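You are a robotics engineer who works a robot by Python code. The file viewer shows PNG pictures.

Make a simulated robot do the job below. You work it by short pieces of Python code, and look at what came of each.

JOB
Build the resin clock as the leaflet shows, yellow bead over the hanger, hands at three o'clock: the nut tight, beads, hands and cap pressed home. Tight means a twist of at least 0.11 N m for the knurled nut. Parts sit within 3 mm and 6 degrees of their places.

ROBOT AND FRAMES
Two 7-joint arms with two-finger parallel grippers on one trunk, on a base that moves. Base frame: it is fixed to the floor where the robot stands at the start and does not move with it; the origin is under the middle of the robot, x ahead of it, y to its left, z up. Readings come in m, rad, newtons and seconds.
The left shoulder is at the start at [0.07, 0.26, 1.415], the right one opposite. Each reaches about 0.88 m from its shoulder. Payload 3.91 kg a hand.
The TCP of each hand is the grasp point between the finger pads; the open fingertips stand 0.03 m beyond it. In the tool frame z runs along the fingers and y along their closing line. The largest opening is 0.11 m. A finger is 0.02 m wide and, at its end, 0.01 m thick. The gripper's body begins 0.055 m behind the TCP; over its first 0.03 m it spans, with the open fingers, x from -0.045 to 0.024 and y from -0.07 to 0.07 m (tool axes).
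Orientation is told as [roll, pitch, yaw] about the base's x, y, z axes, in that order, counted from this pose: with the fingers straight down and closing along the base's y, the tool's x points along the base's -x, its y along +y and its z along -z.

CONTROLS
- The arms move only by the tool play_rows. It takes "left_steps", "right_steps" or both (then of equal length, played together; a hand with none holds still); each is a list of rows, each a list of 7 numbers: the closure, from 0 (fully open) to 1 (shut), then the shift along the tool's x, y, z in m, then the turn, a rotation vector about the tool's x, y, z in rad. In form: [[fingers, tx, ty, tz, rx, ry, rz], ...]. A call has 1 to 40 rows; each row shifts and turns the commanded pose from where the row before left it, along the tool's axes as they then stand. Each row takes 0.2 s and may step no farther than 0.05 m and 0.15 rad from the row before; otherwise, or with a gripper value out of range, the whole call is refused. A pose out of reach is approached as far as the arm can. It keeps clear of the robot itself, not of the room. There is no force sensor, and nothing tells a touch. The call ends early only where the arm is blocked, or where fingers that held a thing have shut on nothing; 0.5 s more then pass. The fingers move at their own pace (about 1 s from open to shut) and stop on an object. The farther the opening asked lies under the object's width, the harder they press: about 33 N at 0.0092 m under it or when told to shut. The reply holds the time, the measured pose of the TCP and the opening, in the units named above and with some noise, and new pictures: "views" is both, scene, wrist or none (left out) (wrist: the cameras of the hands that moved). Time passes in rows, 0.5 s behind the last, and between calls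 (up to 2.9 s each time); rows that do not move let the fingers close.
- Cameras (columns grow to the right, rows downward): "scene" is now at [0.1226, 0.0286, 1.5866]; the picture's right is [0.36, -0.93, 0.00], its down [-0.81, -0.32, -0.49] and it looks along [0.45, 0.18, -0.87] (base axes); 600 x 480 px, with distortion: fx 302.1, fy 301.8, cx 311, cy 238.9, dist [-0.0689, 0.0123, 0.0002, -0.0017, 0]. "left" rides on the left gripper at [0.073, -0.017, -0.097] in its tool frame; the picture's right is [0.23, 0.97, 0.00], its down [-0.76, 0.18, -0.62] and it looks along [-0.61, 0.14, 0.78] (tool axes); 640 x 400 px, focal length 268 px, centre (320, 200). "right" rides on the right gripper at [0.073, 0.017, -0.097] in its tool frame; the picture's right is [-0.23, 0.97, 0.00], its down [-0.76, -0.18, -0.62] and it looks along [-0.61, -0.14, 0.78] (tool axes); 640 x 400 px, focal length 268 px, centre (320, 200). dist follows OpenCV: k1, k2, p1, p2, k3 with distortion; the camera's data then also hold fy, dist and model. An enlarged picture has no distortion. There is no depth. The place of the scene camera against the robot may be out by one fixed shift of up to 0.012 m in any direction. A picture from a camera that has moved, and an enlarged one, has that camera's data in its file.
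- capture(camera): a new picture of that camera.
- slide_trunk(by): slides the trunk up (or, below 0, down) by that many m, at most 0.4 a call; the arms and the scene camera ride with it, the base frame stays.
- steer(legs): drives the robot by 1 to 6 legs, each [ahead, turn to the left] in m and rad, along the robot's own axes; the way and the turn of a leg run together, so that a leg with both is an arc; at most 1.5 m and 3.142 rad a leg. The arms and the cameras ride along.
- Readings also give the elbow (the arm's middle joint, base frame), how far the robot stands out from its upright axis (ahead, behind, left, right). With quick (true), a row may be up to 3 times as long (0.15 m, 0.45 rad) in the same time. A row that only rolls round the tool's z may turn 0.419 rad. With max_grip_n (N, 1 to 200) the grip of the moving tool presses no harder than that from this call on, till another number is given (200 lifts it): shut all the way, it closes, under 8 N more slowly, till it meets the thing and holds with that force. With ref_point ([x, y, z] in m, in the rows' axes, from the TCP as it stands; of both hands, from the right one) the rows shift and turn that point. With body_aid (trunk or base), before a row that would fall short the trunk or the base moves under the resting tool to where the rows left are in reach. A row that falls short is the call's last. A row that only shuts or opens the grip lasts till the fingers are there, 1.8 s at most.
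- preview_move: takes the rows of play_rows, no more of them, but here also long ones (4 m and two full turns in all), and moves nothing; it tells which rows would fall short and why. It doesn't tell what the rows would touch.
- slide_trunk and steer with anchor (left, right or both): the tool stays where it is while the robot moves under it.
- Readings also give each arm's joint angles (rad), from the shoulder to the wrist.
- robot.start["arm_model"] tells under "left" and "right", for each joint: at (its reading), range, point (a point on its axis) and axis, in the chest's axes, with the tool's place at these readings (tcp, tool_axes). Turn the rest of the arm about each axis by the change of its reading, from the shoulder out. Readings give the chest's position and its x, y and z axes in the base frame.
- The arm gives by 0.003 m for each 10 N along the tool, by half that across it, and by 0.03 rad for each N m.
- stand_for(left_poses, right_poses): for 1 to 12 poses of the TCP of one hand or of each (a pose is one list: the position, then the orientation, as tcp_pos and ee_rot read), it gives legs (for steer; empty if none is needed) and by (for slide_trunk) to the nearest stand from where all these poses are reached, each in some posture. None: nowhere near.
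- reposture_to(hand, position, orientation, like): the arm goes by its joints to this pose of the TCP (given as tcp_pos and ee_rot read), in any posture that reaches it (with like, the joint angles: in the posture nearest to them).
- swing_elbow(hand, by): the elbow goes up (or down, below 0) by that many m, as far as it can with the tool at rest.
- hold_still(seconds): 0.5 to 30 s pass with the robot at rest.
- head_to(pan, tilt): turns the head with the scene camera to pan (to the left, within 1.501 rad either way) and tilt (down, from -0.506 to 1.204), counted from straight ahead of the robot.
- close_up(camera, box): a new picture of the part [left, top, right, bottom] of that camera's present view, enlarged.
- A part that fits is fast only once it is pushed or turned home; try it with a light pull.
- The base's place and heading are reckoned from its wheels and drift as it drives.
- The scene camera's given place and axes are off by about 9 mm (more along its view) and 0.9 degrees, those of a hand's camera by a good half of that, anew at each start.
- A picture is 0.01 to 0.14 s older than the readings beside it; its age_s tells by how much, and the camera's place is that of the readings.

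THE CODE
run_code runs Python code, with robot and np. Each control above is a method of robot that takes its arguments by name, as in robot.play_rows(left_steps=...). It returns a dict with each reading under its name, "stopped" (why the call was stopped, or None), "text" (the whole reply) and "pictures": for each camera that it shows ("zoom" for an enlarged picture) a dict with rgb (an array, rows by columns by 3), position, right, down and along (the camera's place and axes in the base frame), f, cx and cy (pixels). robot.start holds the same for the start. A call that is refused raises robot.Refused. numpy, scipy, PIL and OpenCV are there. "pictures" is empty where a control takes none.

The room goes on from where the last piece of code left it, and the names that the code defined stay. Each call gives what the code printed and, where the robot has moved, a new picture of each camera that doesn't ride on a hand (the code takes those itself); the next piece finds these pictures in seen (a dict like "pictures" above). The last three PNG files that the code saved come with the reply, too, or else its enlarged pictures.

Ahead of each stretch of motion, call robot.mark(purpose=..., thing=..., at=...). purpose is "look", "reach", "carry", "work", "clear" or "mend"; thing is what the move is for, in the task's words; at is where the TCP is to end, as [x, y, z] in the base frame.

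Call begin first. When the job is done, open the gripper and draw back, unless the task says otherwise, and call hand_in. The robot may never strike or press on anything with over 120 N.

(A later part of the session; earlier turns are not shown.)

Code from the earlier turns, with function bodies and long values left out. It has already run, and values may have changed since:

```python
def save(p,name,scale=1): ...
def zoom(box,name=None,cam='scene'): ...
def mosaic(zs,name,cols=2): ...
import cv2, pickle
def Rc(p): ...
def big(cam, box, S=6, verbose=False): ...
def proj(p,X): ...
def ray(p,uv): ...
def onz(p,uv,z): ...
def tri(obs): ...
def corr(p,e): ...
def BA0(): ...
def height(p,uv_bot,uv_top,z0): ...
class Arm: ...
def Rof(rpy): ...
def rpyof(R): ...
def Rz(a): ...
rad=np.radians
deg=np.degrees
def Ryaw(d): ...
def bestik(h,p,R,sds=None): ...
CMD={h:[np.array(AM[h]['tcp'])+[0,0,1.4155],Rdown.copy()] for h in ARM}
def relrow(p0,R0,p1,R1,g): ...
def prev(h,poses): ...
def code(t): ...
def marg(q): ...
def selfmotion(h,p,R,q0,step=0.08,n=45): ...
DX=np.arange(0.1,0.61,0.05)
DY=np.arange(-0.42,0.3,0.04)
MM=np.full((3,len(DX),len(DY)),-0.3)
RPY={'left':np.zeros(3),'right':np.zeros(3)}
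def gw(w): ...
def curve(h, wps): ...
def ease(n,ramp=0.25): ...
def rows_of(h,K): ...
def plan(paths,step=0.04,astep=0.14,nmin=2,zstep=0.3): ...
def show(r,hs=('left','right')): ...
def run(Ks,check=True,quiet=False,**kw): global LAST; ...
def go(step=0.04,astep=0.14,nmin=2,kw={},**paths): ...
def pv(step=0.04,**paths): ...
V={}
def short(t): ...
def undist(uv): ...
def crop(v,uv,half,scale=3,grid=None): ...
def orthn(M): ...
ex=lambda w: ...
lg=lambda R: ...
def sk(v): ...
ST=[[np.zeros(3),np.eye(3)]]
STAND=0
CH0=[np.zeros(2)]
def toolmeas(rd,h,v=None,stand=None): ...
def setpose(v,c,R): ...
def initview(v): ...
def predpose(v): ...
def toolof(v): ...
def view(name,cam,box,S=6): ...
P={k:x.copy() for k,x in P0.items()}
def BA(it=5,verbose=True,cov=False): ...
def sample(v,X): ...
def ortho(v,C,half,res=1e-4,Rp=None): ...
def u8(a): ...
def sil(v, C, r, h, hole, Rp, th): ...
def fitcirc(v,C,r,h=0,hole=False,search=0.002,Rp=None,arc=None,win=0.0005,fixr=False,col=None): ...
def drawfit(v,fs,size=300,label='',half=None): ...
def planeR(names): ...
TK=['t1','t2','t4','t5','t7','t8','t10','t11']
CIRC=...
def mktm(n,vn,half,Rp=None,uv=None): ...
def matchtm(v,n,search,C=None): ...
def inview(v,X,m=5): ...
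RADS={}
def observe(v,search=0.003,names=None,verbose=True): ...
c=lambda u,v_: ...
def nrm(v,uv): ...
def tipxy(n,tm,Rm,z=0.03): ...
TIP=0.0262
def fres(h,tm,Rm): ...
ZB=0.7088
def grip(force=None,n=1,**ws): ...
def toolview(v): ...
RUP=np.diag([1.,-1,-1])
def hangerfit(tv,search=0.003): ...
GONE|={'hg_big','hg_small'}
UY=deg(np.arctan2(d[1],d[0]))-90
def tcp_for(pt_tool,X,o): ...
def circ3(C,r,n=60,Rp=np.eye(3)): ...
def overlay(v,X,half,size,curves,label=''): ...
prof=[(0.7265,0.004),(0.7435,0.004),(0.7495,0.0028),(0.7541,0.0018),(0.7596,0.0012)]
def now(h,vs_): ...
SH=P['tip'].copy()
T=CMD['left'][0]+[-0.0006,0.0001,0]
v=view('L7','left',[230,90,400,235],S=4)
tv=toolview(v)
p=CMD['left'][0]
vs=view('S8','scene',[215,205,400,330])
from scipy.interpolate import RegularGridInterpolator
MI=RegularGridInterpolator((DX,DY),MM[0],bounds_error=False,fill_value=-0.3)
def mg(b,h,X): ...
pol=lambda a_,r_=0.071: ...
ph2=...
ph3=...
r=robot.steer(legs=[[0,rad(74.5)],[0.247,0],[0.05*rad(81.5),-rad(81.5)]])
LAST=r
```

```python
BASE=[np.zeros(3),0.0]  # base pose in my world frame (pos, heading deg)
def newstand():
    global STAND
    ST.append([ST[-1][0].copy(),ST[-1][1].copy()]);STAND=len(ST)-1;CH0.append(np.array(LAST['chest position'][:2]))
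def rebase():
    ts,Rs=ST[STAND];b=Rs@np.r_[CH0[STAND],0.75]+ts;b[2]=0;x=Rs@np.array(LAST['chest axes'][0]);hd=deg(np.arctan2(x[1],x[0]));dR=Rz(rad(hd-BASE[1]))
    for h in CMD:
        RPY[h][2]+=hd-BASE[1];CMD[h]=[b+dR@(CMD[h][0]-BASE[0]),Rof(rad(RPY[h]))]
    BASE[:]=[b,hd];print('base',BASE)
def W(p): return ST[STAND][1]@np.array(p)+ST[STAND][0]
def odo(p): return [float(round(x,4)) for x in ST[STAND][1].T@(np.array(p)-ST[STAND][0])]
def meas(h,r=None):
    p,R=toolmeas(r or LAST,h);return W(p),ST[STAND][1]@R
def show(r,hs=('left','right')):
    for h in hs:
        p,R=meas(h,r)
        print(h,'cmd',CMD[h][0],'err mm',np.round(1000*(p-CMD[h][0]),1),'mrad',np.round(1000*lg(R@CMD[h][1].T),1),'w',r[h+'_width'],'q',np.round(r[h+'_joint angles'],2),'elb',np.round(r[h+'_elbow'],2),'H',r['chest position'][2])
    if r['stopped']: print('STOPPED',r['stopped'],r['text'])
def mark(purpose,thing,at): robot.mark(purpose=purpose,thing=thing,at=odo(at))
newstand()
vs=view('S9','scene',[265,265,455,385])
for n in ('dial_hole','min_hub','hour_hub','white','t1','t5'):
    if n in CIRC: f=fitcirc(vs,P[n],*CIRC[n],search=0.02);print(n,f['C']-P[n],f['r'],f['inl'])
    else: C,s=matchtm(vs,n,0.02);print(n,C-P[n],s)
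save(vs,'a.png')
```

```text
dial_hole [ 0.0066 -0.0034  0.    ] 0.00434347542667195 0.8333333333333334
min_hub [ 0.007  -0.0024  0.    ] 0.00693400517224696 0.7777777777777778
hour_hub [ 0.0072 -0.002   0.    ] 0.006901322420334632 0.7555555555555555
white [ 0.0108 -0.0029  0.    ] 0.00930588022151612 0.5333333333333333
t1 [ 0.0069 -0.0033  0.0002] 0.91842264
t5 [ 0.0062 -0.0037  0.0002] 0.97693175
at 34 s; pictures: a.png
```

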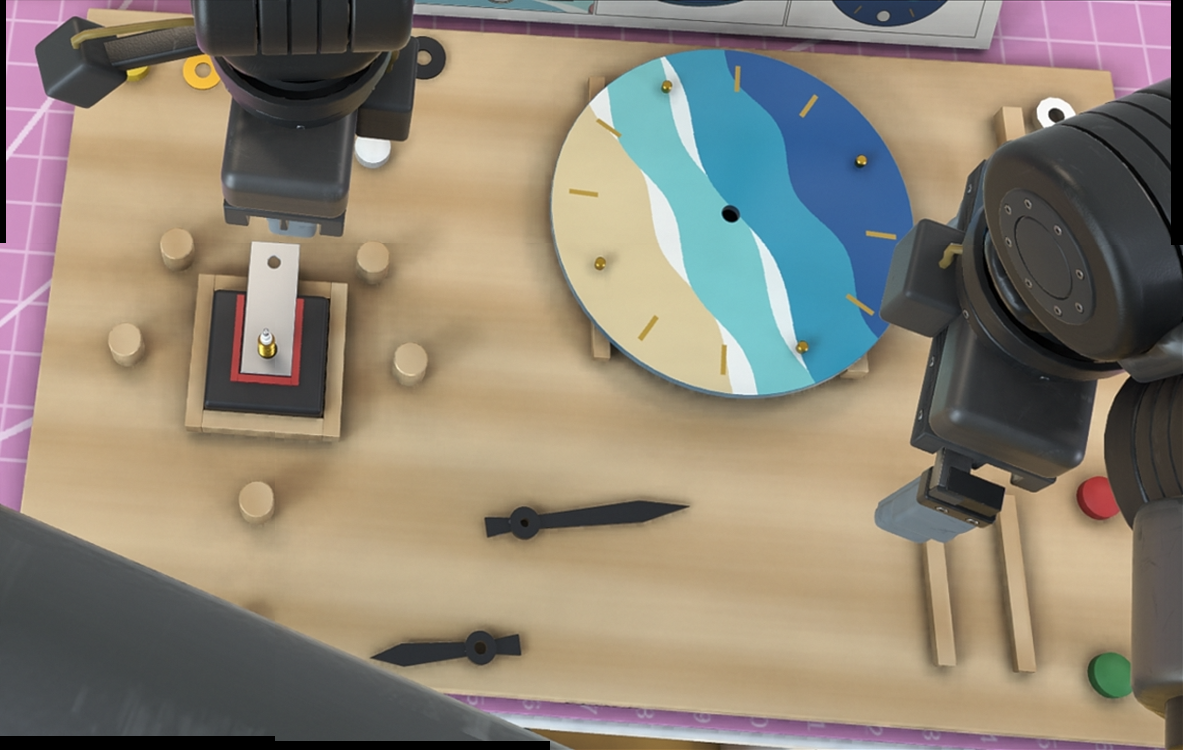

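```python
observe(vs,0.012,names=['dial_hole','min_hub','hour_hub','t1','t5']);BA()
observe(vs,0.002);BA()
vl=view('L9','left',[0,0,640,260],S=4);vr=view('R9','right',[0,0,640,260],S=4)
observe(vl,0.002);observe(vr,0.002);BA(cov=True);rebase();show(LAST)
save(vl,'a.png',0.5);save(vr,'b.png',0.5)
for yaw in (-169,-79,11):
    print(yaw,short(pv(left=[(P['rubber']+[0,0,0.06],yaw,0.036),([P['rubber'][0],P['rubber'][1],0.735],yaw,None),(P['rubber']+[-0.01,0,0.06],yaw,None),(SH+[0,0,0.04],yaw,None),([SH[0],SH[1],0.755],yaw,None)])))
```

```text
S9 ['min_hub', 'hour_hub', 'dial_hole', 't1', 't5']
BA 19 views 211 obs med 0.32 worst [(1.7, 'S8', 'red_nl'), (1.6, 'S8', 'red_fl'), (1.4, 'L3', 'hg_big'), (1.4, 'L0', 'red_fr'), (1.3, 'L1', 'red_fl')] pose rms [0.27 0.21 0.26 0.25 0.23 0.38]
S9 ['rubber', 'min_hub', 'hour_hub', 'dial_hole', 'green', 'red', 'post_l', 'post_fl', 'post_fr', 'post_r', 'post_n', 't1', 't2', 't4', 't5', 't10', 't11', 'bd_fl']
BA 19 views 224 obs med 0.35 worst [(1.7, 'S8', 'red_nl'), (1.6, 'S8', 'red_fl'), (1.4, 'L0', 'red_fr'), (1.4, 'L3', 'hg_big'), (1.4, 'L1', 'red_fl')] pose rms [0.27 0.2  0.26 0.24 0.24 0.4 ]
L9 ['rubber', 'brass', 'min_hub', 'hour_hub', 'white', 'cap', 'post_fl', 'post_fr', 'post_r', 'post_n', 't1', 't2']
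R9 ['min_hub', 'dial_hole', 'post_r', 't1', 't2', 't10']
BA 21 views 242 obs med 0.36 worst [(1.7, 'S8', 'red_nl'), (1.6, 'S8', 'red_fl'), (1.4, 'L0', 'red_fr'), (1.4, 'L3', 'hg_big'), (1.4, 'L1', 'red_fl')] pose rms [0.26 0.21 0.25 0.28 0.26 0.4 ]
left [ 0.94 -5.95  0.27  8.26  8.12 -0.23] +- [0.15 0.12 0.16 0.56 0.8  0.76]
right [ 0.92 -3.74  1.37  1.51 -7.04  7.48] +- [0.2  0.2  0.22 0.95 1.13 0.88]
scene [-2.3  -4.31 -4.53 11.52 -6.69 -2.13] +- [1.06 1.06 0.71 1.29 1.28 1.02]
base [array([0.1183, 0.2696, 0.    ]), np.float64(-6.933241634405393)]
left cmd [0.5112 0.3528 0.85  ] err mm [-0.9 -0.3 -1.9] mrad [-1.4  3.1 -3. ] w 0.039 q [ 0.9   0.34 -1.68  1.58 -1.21 -0.62  1.42] elb [0.52 0.58 1.18] H 1.4148
right cmd [0.4874 0.0736 0.85  ] err mm [ 0.1  0.2 -0.5] mrad [ 1.3 -3.2 -0.9] w 0.1099 q [ 0.   -0.07 -0.11  1.66 -0.64 -1.69 -0.82] elb [0.19 0.03 1.04] H 1.4148
-169 every row is in reach
-79 every row is in reach
11 every row is in reach
at 34 s; pictures: scene, a.png, b.png
```

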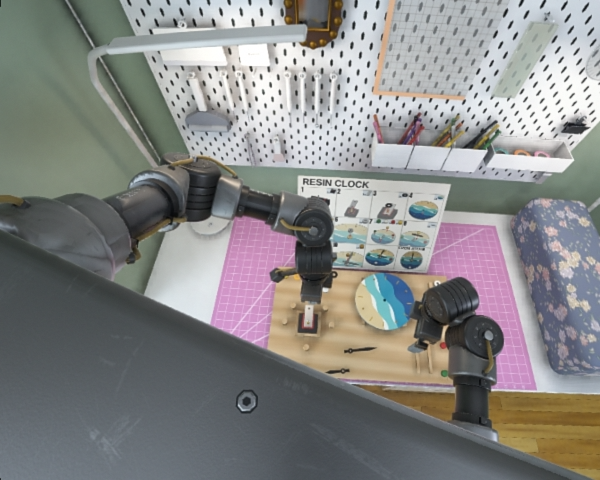

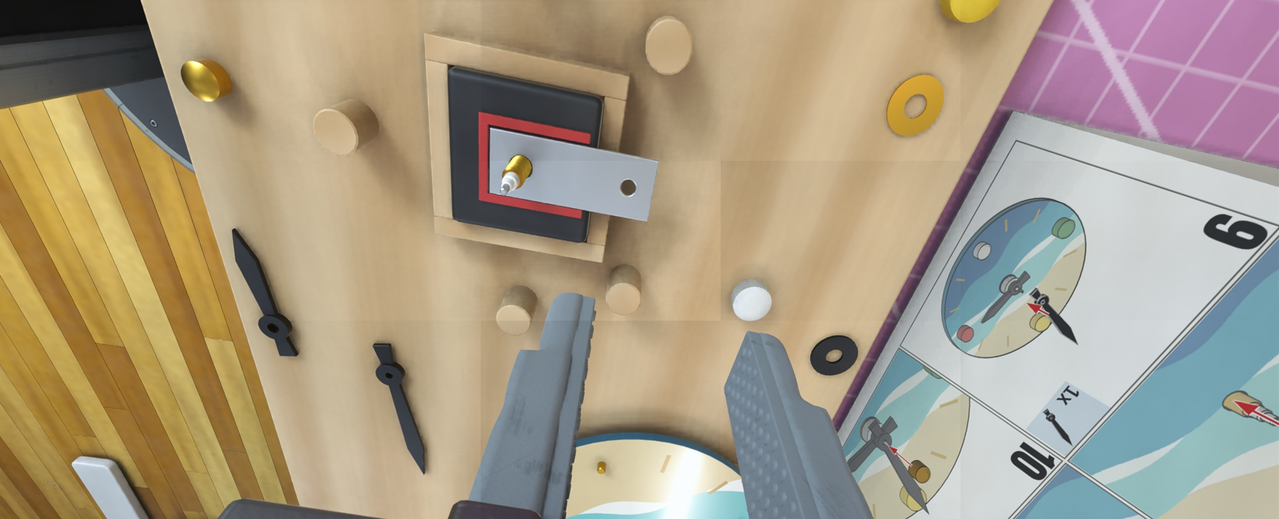

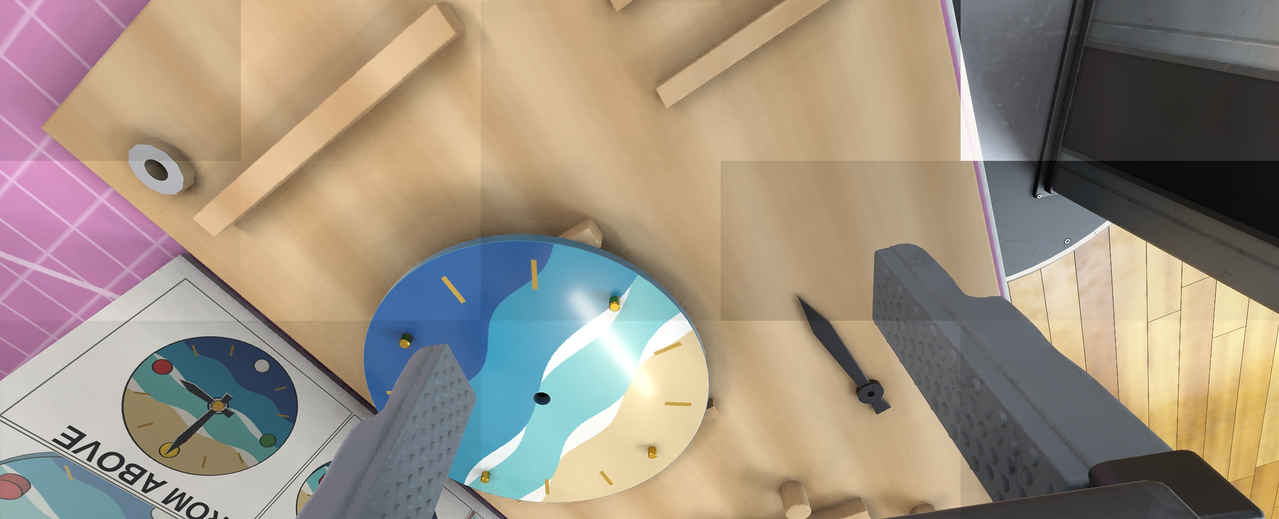

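```python
Rb=P['rubber'].copy();print(Rb)
mark('reach','rubber washer',[Rb[0],Rb[1],ZB+TIP])
r=robot.slide_trunk(by=-0.035);LAST=r
for h in CMD: CMD[h][0][2]-=0.035
show(r)
r=go(left=[([Rb[0]-0.015,Rb[1]+0.004,0.785],-8,0.036),([Rb[0],Rb[1],0.752],2,0.034)],astep=0.148)
v=view('L10','left',[250,90,390,200]);v2=view('L10w','left',[0,0,640,240],S=3)
observe(v,0.002,names=['rubber']);observe(v2,0.002);BA()
p,R=now('left',['L10','L10w']);print(p,P['rubber'],RADS['rubber'])
mosaic([v,cv2.resize(v2['rgb'],None,fx=0.5,fy=0.5)],'a.png',1)
```

```text
[0.6251 0.3142 0.7095]
left cmd [0.5112 0.3528 0.815 ] err mm [-1.3 -0.3 -1.5] mrad [-1.3  2.2 -3.2] w 0.039 q [ 0.9   0.34 -1.68  1.59 -1.21 -0.62  1.42] elb [0.52 0.58 1.15] H 1.3792
right cmd [0.4874 0.0736 0.815 ] err mm [ 0.4  0.9 -0.6] mrad [ 2.  -2.5 -1. ] w 0.1099 q [ 0.   -0.08 -0.11  1.66 -0.64 -1.69 -0.83] elb [0.2  0.03 1.  ] H 1.3792
left cmd [0.6251 0.3142 0.752 ] err mm [-1.9  0.6 -2.2] mrad [-5.9  4.  -4.4] w 0.0335 q [ 0.82  0.09 -1.38  0.76 -1.03 -0.55  2.16] elb [0.5  0.48 1.12] H 1.3794
L10 ['rubber']
L10w ['rubber', 'brass', 'white', 'yellow', 't2']
BA 23 views 248 obs med 0.36 worst [(1.7, 'S8', 'red_nl'), (1.6, 'S8', 'red_fl'), (1.4, 'L3', 'hg_big'), (1.4, 'L0', 'red_fr'), (1.4, 'L1', 'red_fl')] pose rms [0.25 0.21 0.25 0.28 0.27 0.38]
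[0.6236 0.3147 0.7502] [0.6251 0.3142 0.7095] {'L1': np.float64(23.85), 'S1': np.float64(23.93), 'S0': np.float64(23.88), 'R0': np.float64(23.96), 'S5': np.float64(23.82), 'S9': np.float64(23.8), 'L9': np.float64(23.72), 'L10': np.float64(23.8), 'L10w': np.float64(23.72)}
at 39 s; pictures: scene, a.png
```

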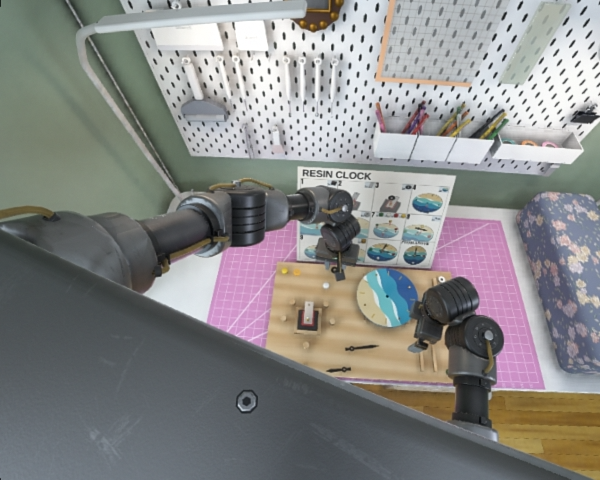

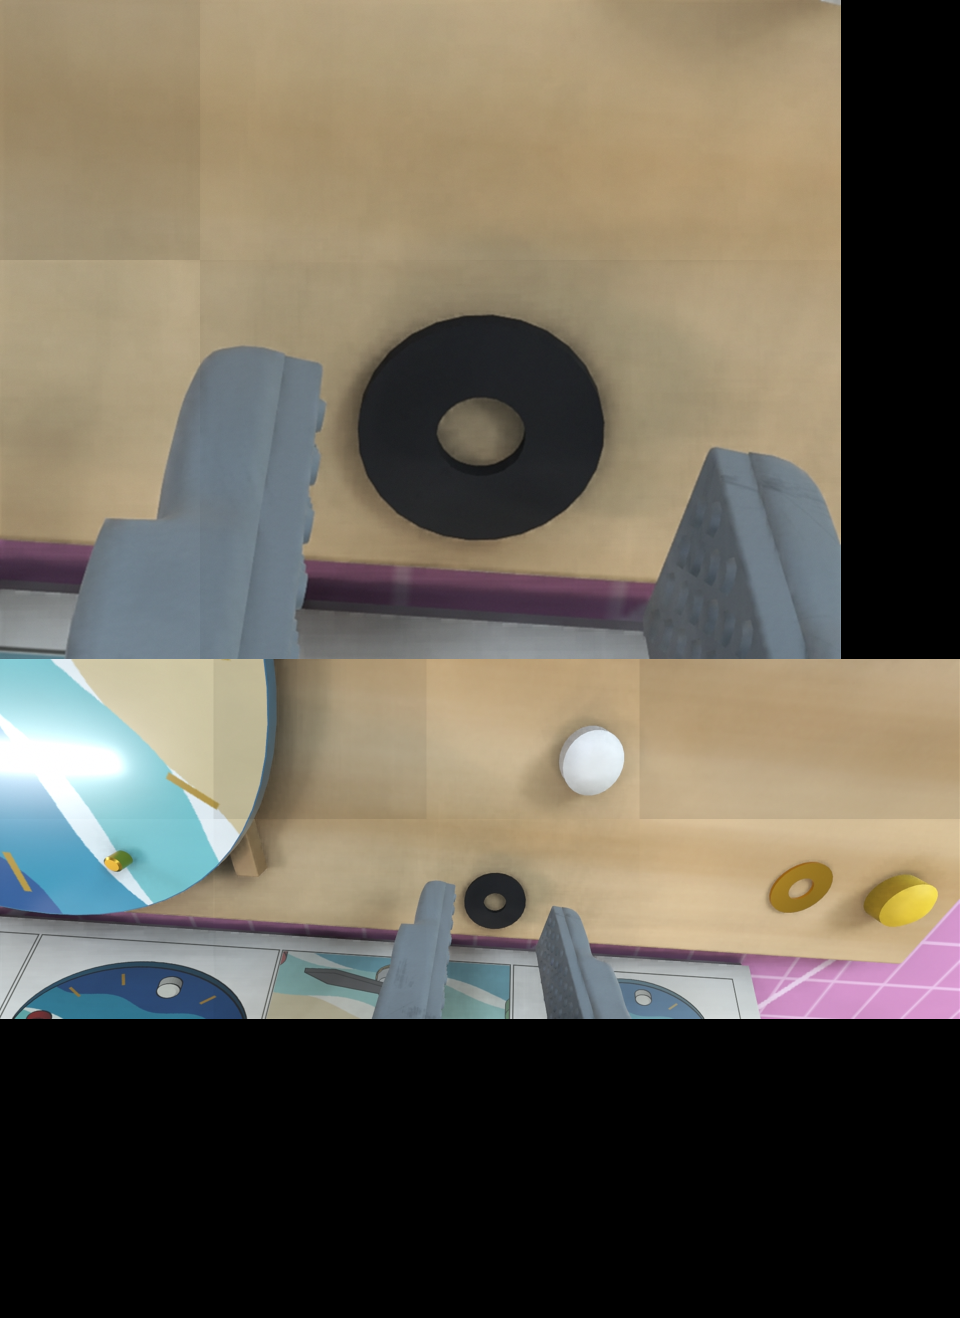

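```python
r=go(left=[([Rb[0]+0.0002,Rb[1],0.7360],None,None)],step=0.008)
r=grip(12,left=0.0)
v=view('L11','left',[260,125,366,192]);tv=toolview(v)
def washerfit(tv,ro,th,z=None,search=0.003):
    C=[0,0,TIP-th/2 if z is None else z]
    fi=fitcirc(tv,C,0.0044,th,True,search,RUP);fo=fitcirc(tv,fi['C'],ro,th,False,0,RUP,arc=[(-55,55),(125,235)])
    print('in',1000*fi['C'],round(2000*fi['r'],2),round(fi['inl'],2),'out',1000*fo['C'],round(2000*fo['r'],2),round(fo['inl'],2));return fi,fo
fi,fo=washerfit(tv,0.0119,0.002);mosaic([drawfit(tv,[fi,fo],500)],'a.png',1)
```

```text
left cmd [0.6253 0.3142 0.736 ] err mm [-0.8  0.1 -1.5] mrad [-3.9  2.1 -5.8] w 0.0331 q [ 0.8   0.05 -1.4   0.66 -0.97 -0.52  2.09] elb [0.5  0.47 1.12] H 1.3796
left cmd [0.6253 0.3142 0.736 ] err mm [-0.3 -0.1 -1.4] mrad [-0.8 -0.4 -7.2] w 0.0229 q [ 0.81  0.04 -1.4   0.65 -0.97 -0.52  2.09] elb [0.5  0.47 1.12] H 1.3794
in [-1.014  -0.0784 25.2   ] 8.65 0.97 out [-1.0039 -0.0934 25.2   ] 23.89 0.66
at 41 s; pictures: scene, a.png
```

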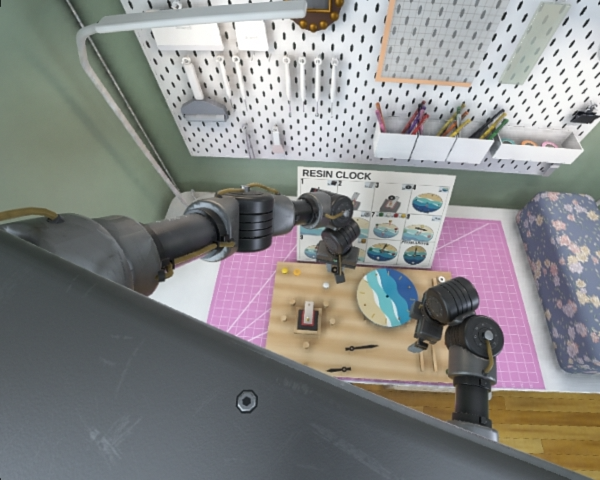

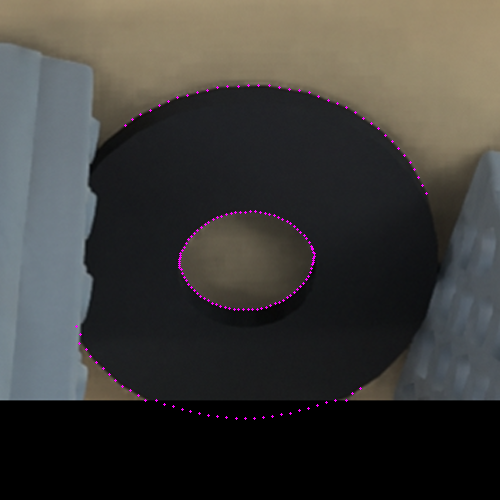

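```python
GONE.add('rubber');hole=fi['C'].copy();SH=P['tip'].copy()
T=tcp_for(hole,SH+[0,0,0.0065],-22)
mark('carry','rubber washer',[T[0],T[1],0.754])
p=CMD['left'][0]
r=go(left=[(p+[-0.001,0,0.015],None,None),([0.58,0.325,0.795],-5,None),(T+[0.004,-0.001,0.018],-22,None),(T,-22,None)],step=0.035)
def locate(h,tag,wide=[0,0,640,240],S=3,scene=None,search=0.002):
    v=view(tag+'w',h,wide,S=S);observe(v,search);BA();return now(h,[tag+'w'])
def fine(h,tag,box=None):
    v=view(tag,h,box or ([255,125,361,215] if h=='left' else [275,125,381,215]));w=V.get(tag+'w')
    if w: setpose(v,w['position'],Rc(w))
    return v
p,R=locate('left','L12');v=fine('left','L12');tv=toolview(v);fi,fo=washerfit(tv,0.0119,0.002)
H=p+R@hole;SH=P['tip'].copy();print(H,SH,1000*(SH-H))
def shaftc(k=1): return [circ3([SH[0],SH[1],z],r_,30) for z,r_ in prof[k:]]
mosaic([overlay(v,H,260,600,shaftc()+[circ3(H,0.0044)])],'a.png',1)
```

```text
left cmd [0.4521 0.3532 0.7913] err mm [-2.8  1.5 -1.6] mrad [-3.6  6.3 -1.7] w 0.0229 q [ 0.78  0.35 -1.68  1.66 -1.2  -0.76  2.51] elb [0.49 0.59 1.12] H 1.3788
L12w ['min_hub', 'post_l', 'post_fl', 'post_r', 'post_n']
BA 24 views 253 obs med 0.35 worst [(1.7, 'S8', 'red_nl'), (1.6, 'S8', 'red_fl'), (1.4, 'L0', 'red_fr'), (1.4, 'L3', 'hg_big'), (1.4, 'L1', 'red_fl')] pose rms [0.25 0.21 0.24 0.29 0.27 0.39]
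in [-1.0147 -0.0768 25.2   ] 8.71 0.97 out [-1.0032 -0.1057 25.2   ] 23.85 0.93
[0.4503 0.3534 0.7648] [0.453  0.3528 0.7596] [ 2.7791 -0.6108 -5.1703]
at 44 s; pictures: scene, a.png
```

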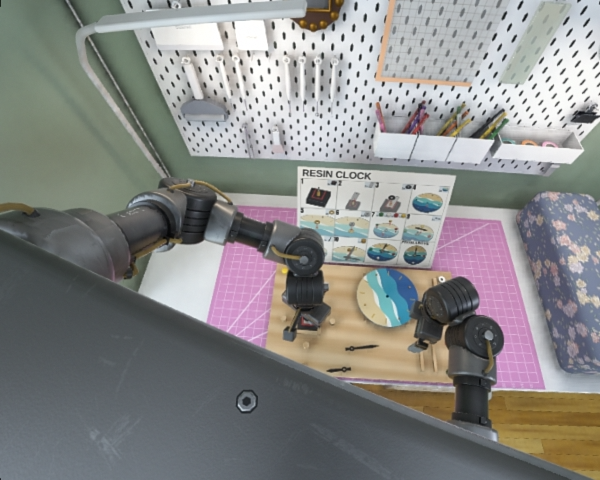

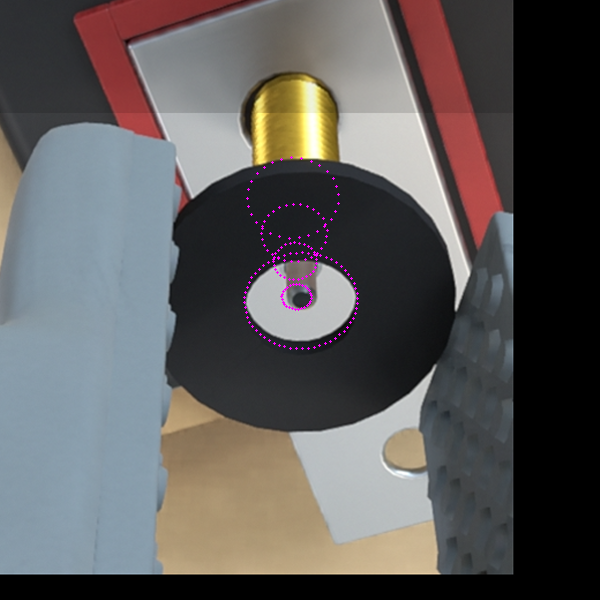

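```python
def tipfit(v,search=0.001):
    d=SH-v['position'];a_=deg(np.arctan2(d[1],d[0]))
    return fitcirc(v,SH-[0,0,0.0003],0.00125,0,False,search,arc=[(a_-100,a_+100)],win=0.0003,fixr=True)
f=tipfit(v);print(f['C'],f['inl']);S2=f['C']
d=S2-H;T=CMD['left'][0]+[0.8*d[0],0.8*d[1],0];T[2]+=0.7478-H[2]
r=go(left=[([T[0],T[1],CMD['left'][0][2]-0.006],None,None),(T,None,None)],step=0.007)
p,R=locate('left','L13');v=fine('left','L13');H=p+R@hole;f=tipfit(v);print(H,f['C'],f['inl'],1000*(f['C']-H))
mosaic([overlay(v,H,200,600,shaftc()+[circ3(H,0.0044)]),drawfit(v,f,300,half=40)],'a.png')
```

```text
[0.4531 0.3532 0.7593] 0.8805970149253731
left cmd [0.4544 0.3531 0.7744] err mm [-2.   1.5 -2.8] mrad [-4.2  4.9 -2.3] w 0.0229 q [ 0.76  0.34 -1.69  1.59 -1.13 -0.75  2.42] elb [0.49 0.58 1.11] H 1.3788
L13w ['min_hub', 'post_l', 'post_fl', 'post_r', 'post_n']
BA 25 views 258 obs med 0.35 worst [(1.7, 'S8', 'red_nl'), (1.6, 'S8', 'red_fl'), (1.5, 'L0', 'red_fr'), (1.4, 'L3', 'hg_big'), (1.4, 'S1', 'post_l')] pose rms [0.25 0.21 0.24 0.29 0.27 0.39]
[0.4537 0.353  0.7469] [0.4533 0.3532 0.7593] 1.0 [-0.3682  0.1319 12.3908]
at 46 s; pictures: scene, a.png
```

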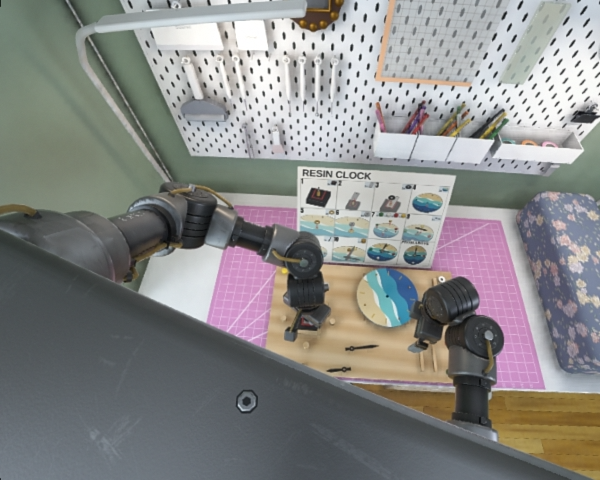

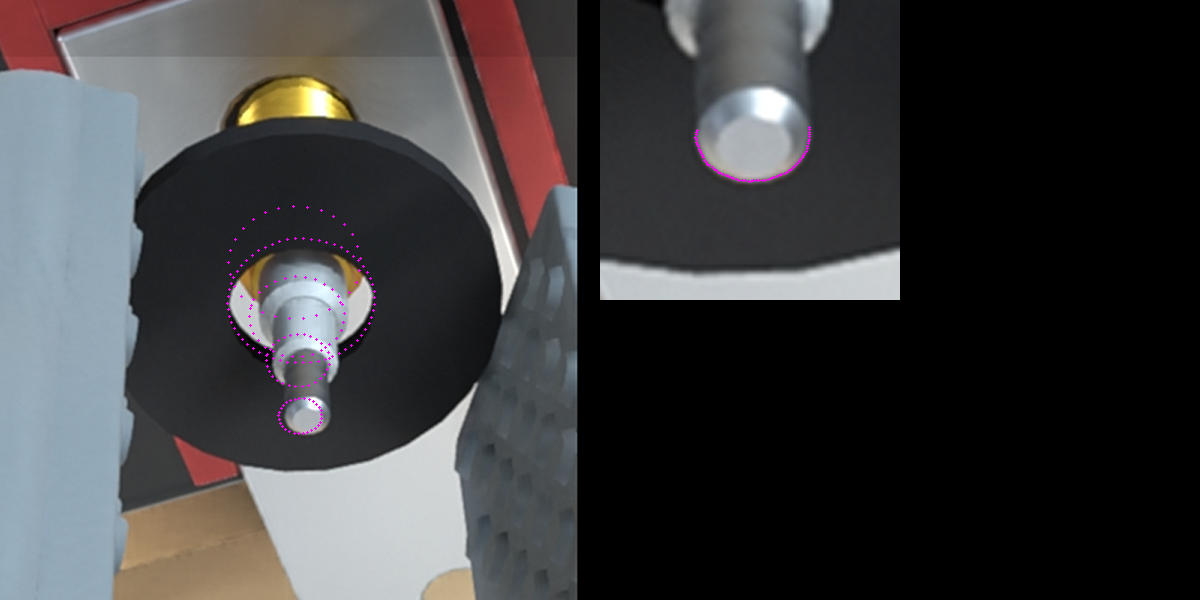

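```python
SH=np.array([0.4532,0.3532,0.7596])
T=CMD['left'][0]+[-0.0004,0.0001,0]
r=go(left=[(T-[0,0,0.002],None,None),(T-[0,0,0.0180],None,None)],step=0.004)
p,R=locate('left','L14');v=fine('left','L14',[255,125,361,235]);tv=toolview(v);fi,fo=washerfit(tv,0.0119,0.002,search=0.0015);H=p+R@hole;print(H)
mosaic([overlay(v,H+[0,0,0.008],260,500,shaftc()+[circ3(H,0.0119)])],'a.png',1)
```

```text
left cmd [0.454  0.3532 0.7564] err mm [-0.7  0.5 -1.7] mrad [-3.8  5.7 -2.6] w 0.0228 q [ 0.74  0.33 -1.7   1.53 -1.06 -0.75  2.35] elb [0.48 0.58 1.1 ] H 1.3788
L14w ['min_hub', 'post_l', 'post_fl', 'post_r', 'post_n']
BA 26 views 263 obs med 0.36 worst [(1.7, 'S8', 'red_nl'), (1.6, 'S8', 'red_fl'), (1.5, 'L0', 'red_fr'), (1.5, 'S1', 'post_l'), (1.4, 'L3', 'hg_big')] pose rms [0.24 0.22 0.24 0.29 0.27 0.39]
in [-1.1691  0.0897 25.2   ] 8.3 0.44 out [-0.5157 -0.2179 25.2   ] 23.67 0.36
[0.4536 0.3521 0.7298]
at 47 s; pictures: scene, a.png
```

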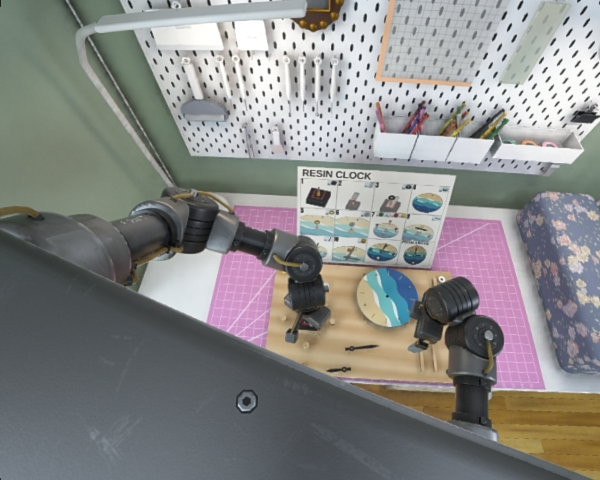

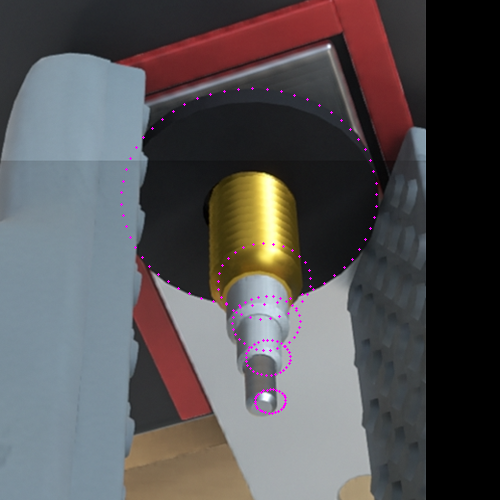

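```python
RD=planeR(TK+['dial_hole']);DC=P['dial_hole'].copy();print('tilt',deg(lg(RD)),DC)
angs=[]
for n in TK+['peg_sand','peg_far','peg_blue','peg_near']:
    l=RD.T@(P[n]-DC);a_=deg(np.arctan2(l[1],l[0]));print(n,round(1000*np.hypot(*l[:2]),2),round(a_,2),round(1000*l[2],2))
    if n in TK: angs.append((a_+30*int(n[1:]))%360)
A12=np.mean(angs);print(A12,np.std(angs))
DR=RD@Rz(rad(A12))  # dial frame: x toward 12 o'clock
PEGR=0.071
def pegl(hr,z=0): return np.array([PEGR*np.cos(rad(-30*hr)),PEGR*np.sin(rad(-30*hr)),z])
def pegc(C,R,hr,h=0.0055,r_=0.0028): return [circ3(C+R@pegl(hr),r_,24,R),circ3(C+R@pegl(hr,h),r_,24,R)]
ims=[overlay(V[vn],DC+DR@pegl(hr,0.003),hf,400,pegc(DC,DR,hr),vn) for vn,hr,hf in (('L0',12,30),('L0',6,30),('R0',6,25),('L10w',3,45),('R9',6,28),('L5w',12,35))]
ims.append(overlay(V['L5w'],DC+DR@np.array([0.085,0,0]),90,400,[circ3(DC,0.085,400,DR),circ3(DC-0.005*DR[:,2],0.085,400,DR)]))
ims.append(overlay(V['R9'],DC+DR@np.array([-0.06,0.06,0]),90,400,[circ3(DC,0.085,400,DR),circ3(DC-0.005*DR[:,2],0.085,400,DR)]))
mosaic(ims,'a.png',4)
```

```text
tilt [-2.7545 -0.5326  0.    ] [0.5751 0.1491 0.7259]
t1 72.27 95.1 -0.08
t2 72.23 65.23 -0.11
t4 72.21 5.07 -0.05
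t5 72.19 -24.82 -0.01
t7 72.36 -84.75 -0.17
t8 72.38 -114.83 -0.05
t10 72.21 -174.92 -0.01
t11 72.09 155.17 -0.09
peg_sand 71.0 125.29 4.79
peg_far 70.85 35.06 4.07
peg_blue 71.08 -54.81 5.03
peg_near 71.12 -144.79 5.06
125.15647706426446 0.06009562792893881
at 47 s; pictures: a.png
```

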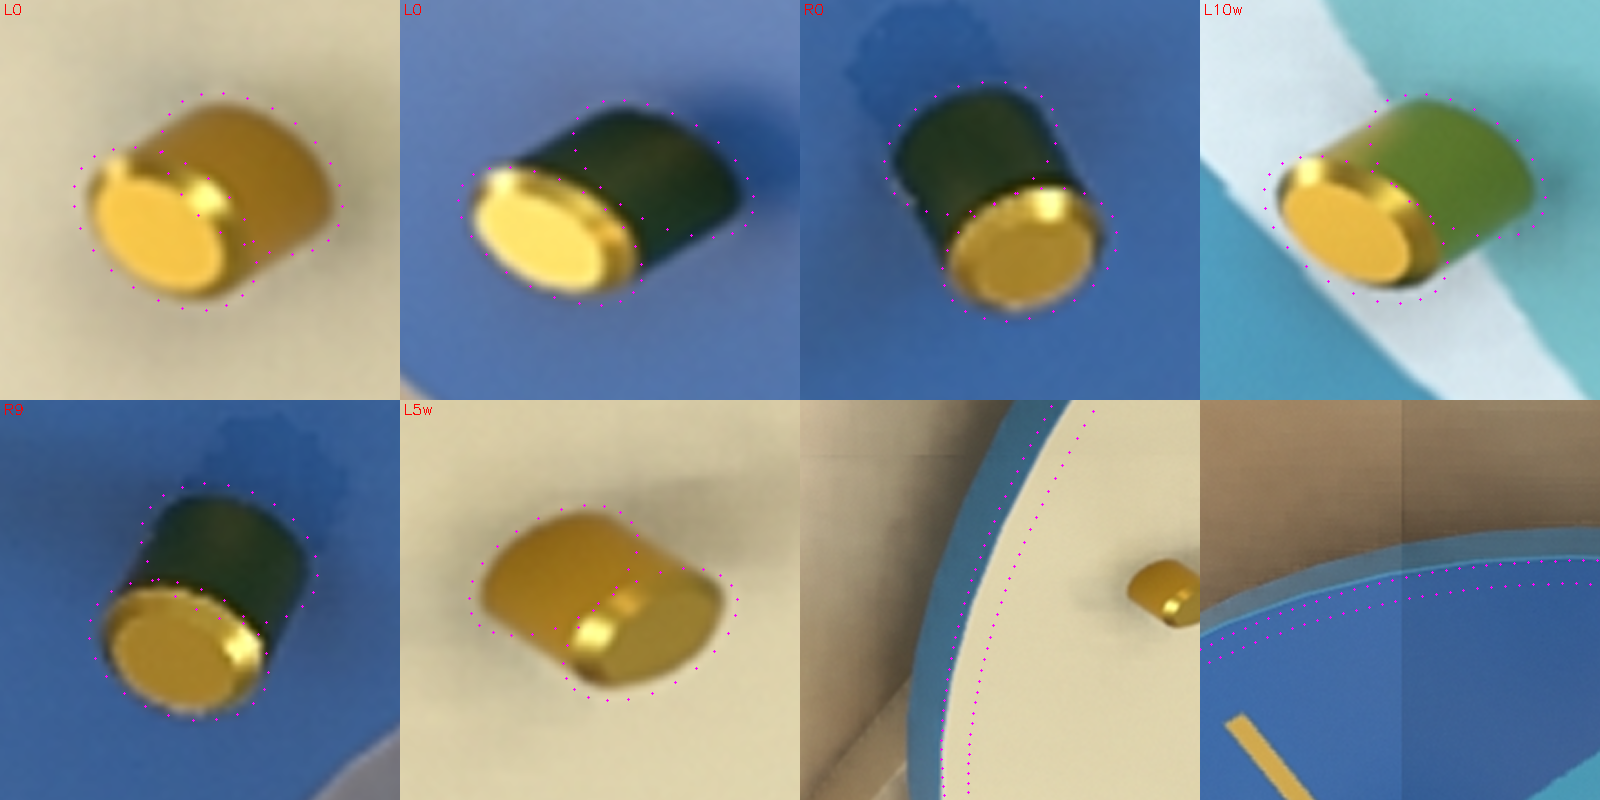

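```python
def rpyd(R,ref):
    e=deg(rpyof(R));e[2]+=360*np.round((ref-e[2])/360);return e
def handin(h,a_,tau,x0=0.0,clear=0.0004):
    R=Ryaw((180 if h=='left' else 0)+a_)@ex([0,-rad(tau),0])
    z=clear+(0.0097-x0)*np.sin(rad(tau))
    return pegl(12 if h=='left' else 6,z)-R@np.array([x0,0,TIP]),R
def hpose(h,G,C,R,up=0):
    p,Rh=G[h];a12=deg(np.arctan2(R[1,0],R[0,0]))
    return C+R@p+[0,0,up],rpyd(R@Rh,a12-180 if h=='left' else a12)
def seq(G,phi):
    out={}
    Ds=[(DC+[0,0,0.048],Rz(rad(A12)))]+[(DC+(np.r_[SH[:2],DC[2]]-DC)*s+[0,0,0.048],Rz(rad(A12+(phi-A12)*s))) for s in np.linspace(0.125,1,8)]+[(np.r_[SH[:2],0.7355],Rz(rad(phi)))]
    for h in G:
        K=[np.r_[CMD[h][0]+[0,0,0.045 if h=='left' else 0],RPY[h],0.7]]
        K+=[np.r_[np.r_[hpose(h,G,DC,DR,0.03)],0.8],np.r_[np.r_[hpose(h,G,DC,DR)],0.8]]
        K+=[np.r_[np.r_[hpose(h,G,C,R)],0.95] for C,R in Ds]
        out[h+'_steps']=rows_of(h,K)
    return out
for (al,tl,ar,tr) in ((0,0,0,0),(0,8,0,8),(30,8,30,8),(30,0,30,0),(30,8,0,8),(0,15,0,15)):
    G={'left':handin('left',al,tl),'right':handin('right',ar,tr)}
    for phi in (11,60):
        t=robot.preview_move(**seq(G,phi))['text'];print(al,tl,ar,tr,phi,[short(x)[:150] for x in t.split('\n')])
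```

```text
0 0 0 0 11 ["right hand would fall short: row 12.. (row 12: the arm would meet the robot's body; short by 0.019 m and 0.105 rad; the last pose is in reach with the"]
0 0 0 0 60 ['every row is in reach']
0 8 0 8 11 ['every row is in reach']
0 8 0 8 60 ['every row is in reach']
30 8 30 8 11 ['every row is in reach']
30 8 30 8 60 ['every row is in reach']
30 0 30 0 11 ["right hand would fall short: row 12.. (row 12: the arm would meet the robot's body; short by 0.018 m and 0.087 rad; the last pose is in reach with the"]
30 0 30 0 60 ['every row is in reach']
30 8 0 8 11 ['every row is in reach']
30 8 0 8 60 ['every row is in reach']
0 15 0 15 11 ['every row is in reach']
0 15 0 15 60 ['every row is in reach']
at 47 s; pictures: scene
```

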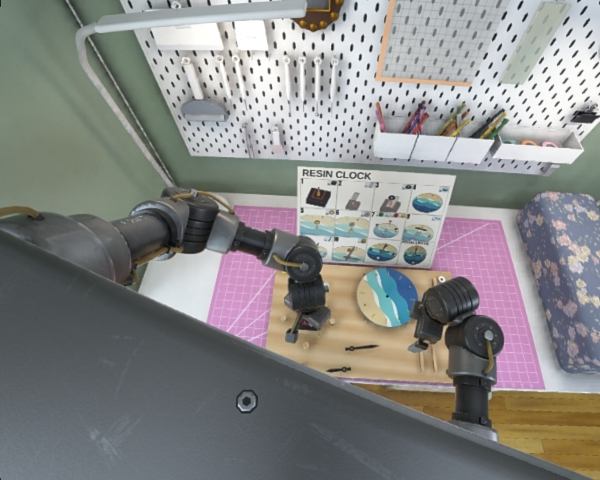

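```python
for (al,tl,ar,tr) in ((0,8,0,8),(30,8,30,8),(30,8,0,8),(30,4,30,8)):
  for shr in (0.005,0.012,0.02,0.03,0.06):
    G={'left':handin('left',al,tl),'right':handin('right',ar,tr)}
    G={h:(G[h][0]-np.sign(G[h][0][0])*np.array([shr,0,0]),G[h][1]) for h in G}
    t=robot.preview_move(**seq(G,11))['text'];print(al,tl,ar,tr,shr,[short(x)[:100] for x in t.split('\n')])
```

```text
0 8 0 8 0.005 ['every row is in reach']
0 8 0 8 0.012 ['every row is in reach']
0 8 0 8 0.02 ['every row is in reach']
0 8 0 8 0.03 ["right hand would fall short: row 13 (row 13: the arm would meet the robot's body; short by 0.007 m a"]
0 8 0 8 0.06 ['left hand would fall short: row 2.. (row 2: the arm would meet the other arm; short by 0.009 m and 0', 'right hand would fall short: row 5.. (row 5: the arm would meet the other arm; short by 0.024 m and ']
30 8 30 8 0.005 ['every row is in reach']
30 8 30 8 0.012 ['every row is in reach']
30 8 30 8 0.02 ['every row is in reach']
30 8 30 8 0.03 ['every row is in reach']
30 8 30 8 0.06 ['left hand would fall short: row 2.. (row 2: the arm would meet the other arm; short by 0.014 m and 0', 'right hand would fall short: row 2 (row 2: the arm would meet the other arm; short by 0.01 m and 0.1']
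30 8 0 8 0.005 ['every row is in reach']
30 8 0 8 0.012 ['every row is in reach']
30 8 0 8 0.02 ['every row is in reach']
30 8 0 8 0.03 ["right hand would fall short: row 13 (row 13: the arm would meet the robot's body; short by 0.007 m a"]
30 8 0 8 0.06 ['left hand would fall short: row 2.. (row 2: the arm would meet the other arm; short by 0.013 m and 0', 'right hand would fall short: row 5.. (row 5: the arm would meet the other arm; short by 0.024 m and ']
30 4 30 8 0.005 ['every row is in reach']
30 4 30 8 0.012 ['every row is in reach']
30 4 30 8 0.02 ['every row is in reach']
30 4 30 8 0.03 ['every row is in reach']
30 4 30 8 0.06 ['left hand would fall short: row 2.. (row 2: the arm would meet the other arm; short by 0.027 m and 0', 'right hand would fall short: row 5.. (row 5: the arm would meet the other arm; short by 0.03 m and 0']
at 47 s; pictures: scene
```

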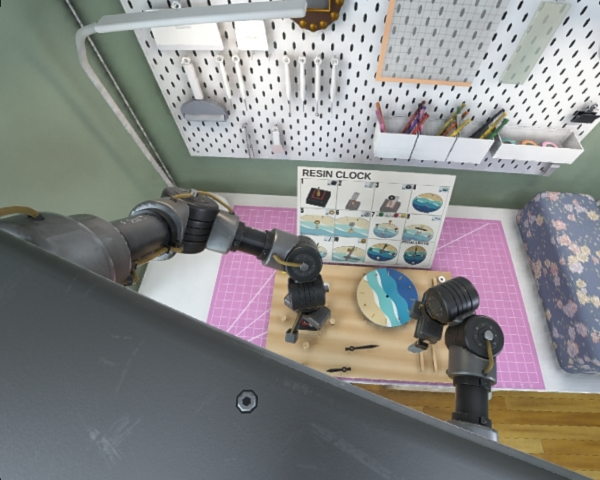

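```python
G={'left':handin('left',30,2,0.0),'right':handin('right',25,7,0.002)}
print(robot.preview_move(**seq(G,11))['text'][:200])
mark('clear','rubber washer',CMD['left'][0]+[0,0,0.045])
r=grip(left=0.032)
r=go(left=[(CMD['left'][0]+[0,0,0.045],None,None)],step=0.025)
pl,ol=hpose('left',G,DC,DR);pr,orr=hpose('right',G,DC,DR);print(pl,ol,pr,orr)
mark('reach','dial',pl)
r=go(left=[(pl+[-0.012,0.02,0.048],ol,0.022),(pl+[0,0,0.035],ol,None),(pl+[0,0,0.012],ol,0.02)],right=[(pr+[-0.02,-0.005,0.05],orr,0.024),(pr+[0,0,0.035],orr,0.02),(pr+[0,0,0.012],orr,0.02)],step=0.03)
vl=view('L15w','left',[0,0,640,240],S=3);vr=view('R15w','right',[0,0,640,240],S=3);vs=view('S15','scene',[275,285,375,375])
for v in (vl,vr,vs): observe(v,0.002)
BA()
for h,n,hr in (('left','L15w',12),('right','R15w',6)):
    p,R=now(h,[n]);print(h,'err',1000*(p-CMD[h][0]),1000*lg(R@CMD[h][1].T))
mosaic([cv2.resize(vl['rgb'],None,fx=0.5,fy=0.5),cv2.resize(vr['rgb'],None,fx=0.5,fy=0.5)],'a.png',1)
mosaic([overlay(vs,SH-[0,0,0.02],90,500,shaftc()+[circ3([SH[0],SH[1],0.7296],0.012)])],'b.png',1)
```

```text
every row is in reach
left cmd [0.454  0.3532 0.7564] err mm [-1.1  1.  -2.4] mrad [-3.2  4.5 -2.7] w 0.032 q [ 0.74  0.33 -1.7   1.53 -1.06 -0.75  2.35] elb [0.48 0.58 1.1 ] H 1.3788
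left cmd [0.454  0.3532 0.8014] err mm [-3.3  1.3 -3.3] mrad [-5.3  4.4 -1.8] w 0.0318 q [ 0.79  0.35 -1.67  1.68 -1.23 -0.76  2.54] elb [0.5  0.58 1.12] H 1.3796
[0.5332 0.2087 0.7496] [ -2.2801  -3.6386 -24.7313] [0.6168 0.0918 0.7567] [  2.1325  -5.1629 149.9305]
left cmd [0.5332 0.2087 0.7616] err mm [-1.6  0.2 -1.2] mrad [-4.1  1.1 -4.4] w 0.0202 q [ 0.83 -0.03 -1.67  1.03 -0.99 -0.58  2.15] elb [0.5  0.44 1.12] H 1.3789
right cmd [0.6168 0.0918 0.7687] err mm [-0.6  0.4 -0.9] mrad [ 2.2 -1.7  2. ] w 0.0213 q [ 0.54 -0.04 -0.34  0.77 -0.77 -1.32 -1.69] elb [ 0.39 -0.    1.07] H 1.3789
L15w ['dial_hole', 'white', 'post_fr', 't10', 't11']
R15w ['green', 'red', 't4', 't5']
S15 ['min_hub', 'hour_hub', 'post_l', 'post_fl', 'post_fr', 'post_r', 'post_n', 't11']
BA 29 views 280 obs med 0.35 worst [(1.7, 'S8', 'red_nl'), (1.6, 'S8', 'red_fl'), (1.5, 'L0', 'red_fr'), (1.5, 'S1', 'post_l'), (1.4, 'L3', 'hg_big')] pose rms [0.24 0.22 0.24 0.29 0.26 0.38]
left err [-2.0993 -0.8839 -1.3856] [-3.8246  0.2848 -4.8768]
right err [-0.4689 -0.2309 -0.1512] [ 2.106  -2.1586  1.9052]
at 55 s; pictures: scene, a.png, b.png
```

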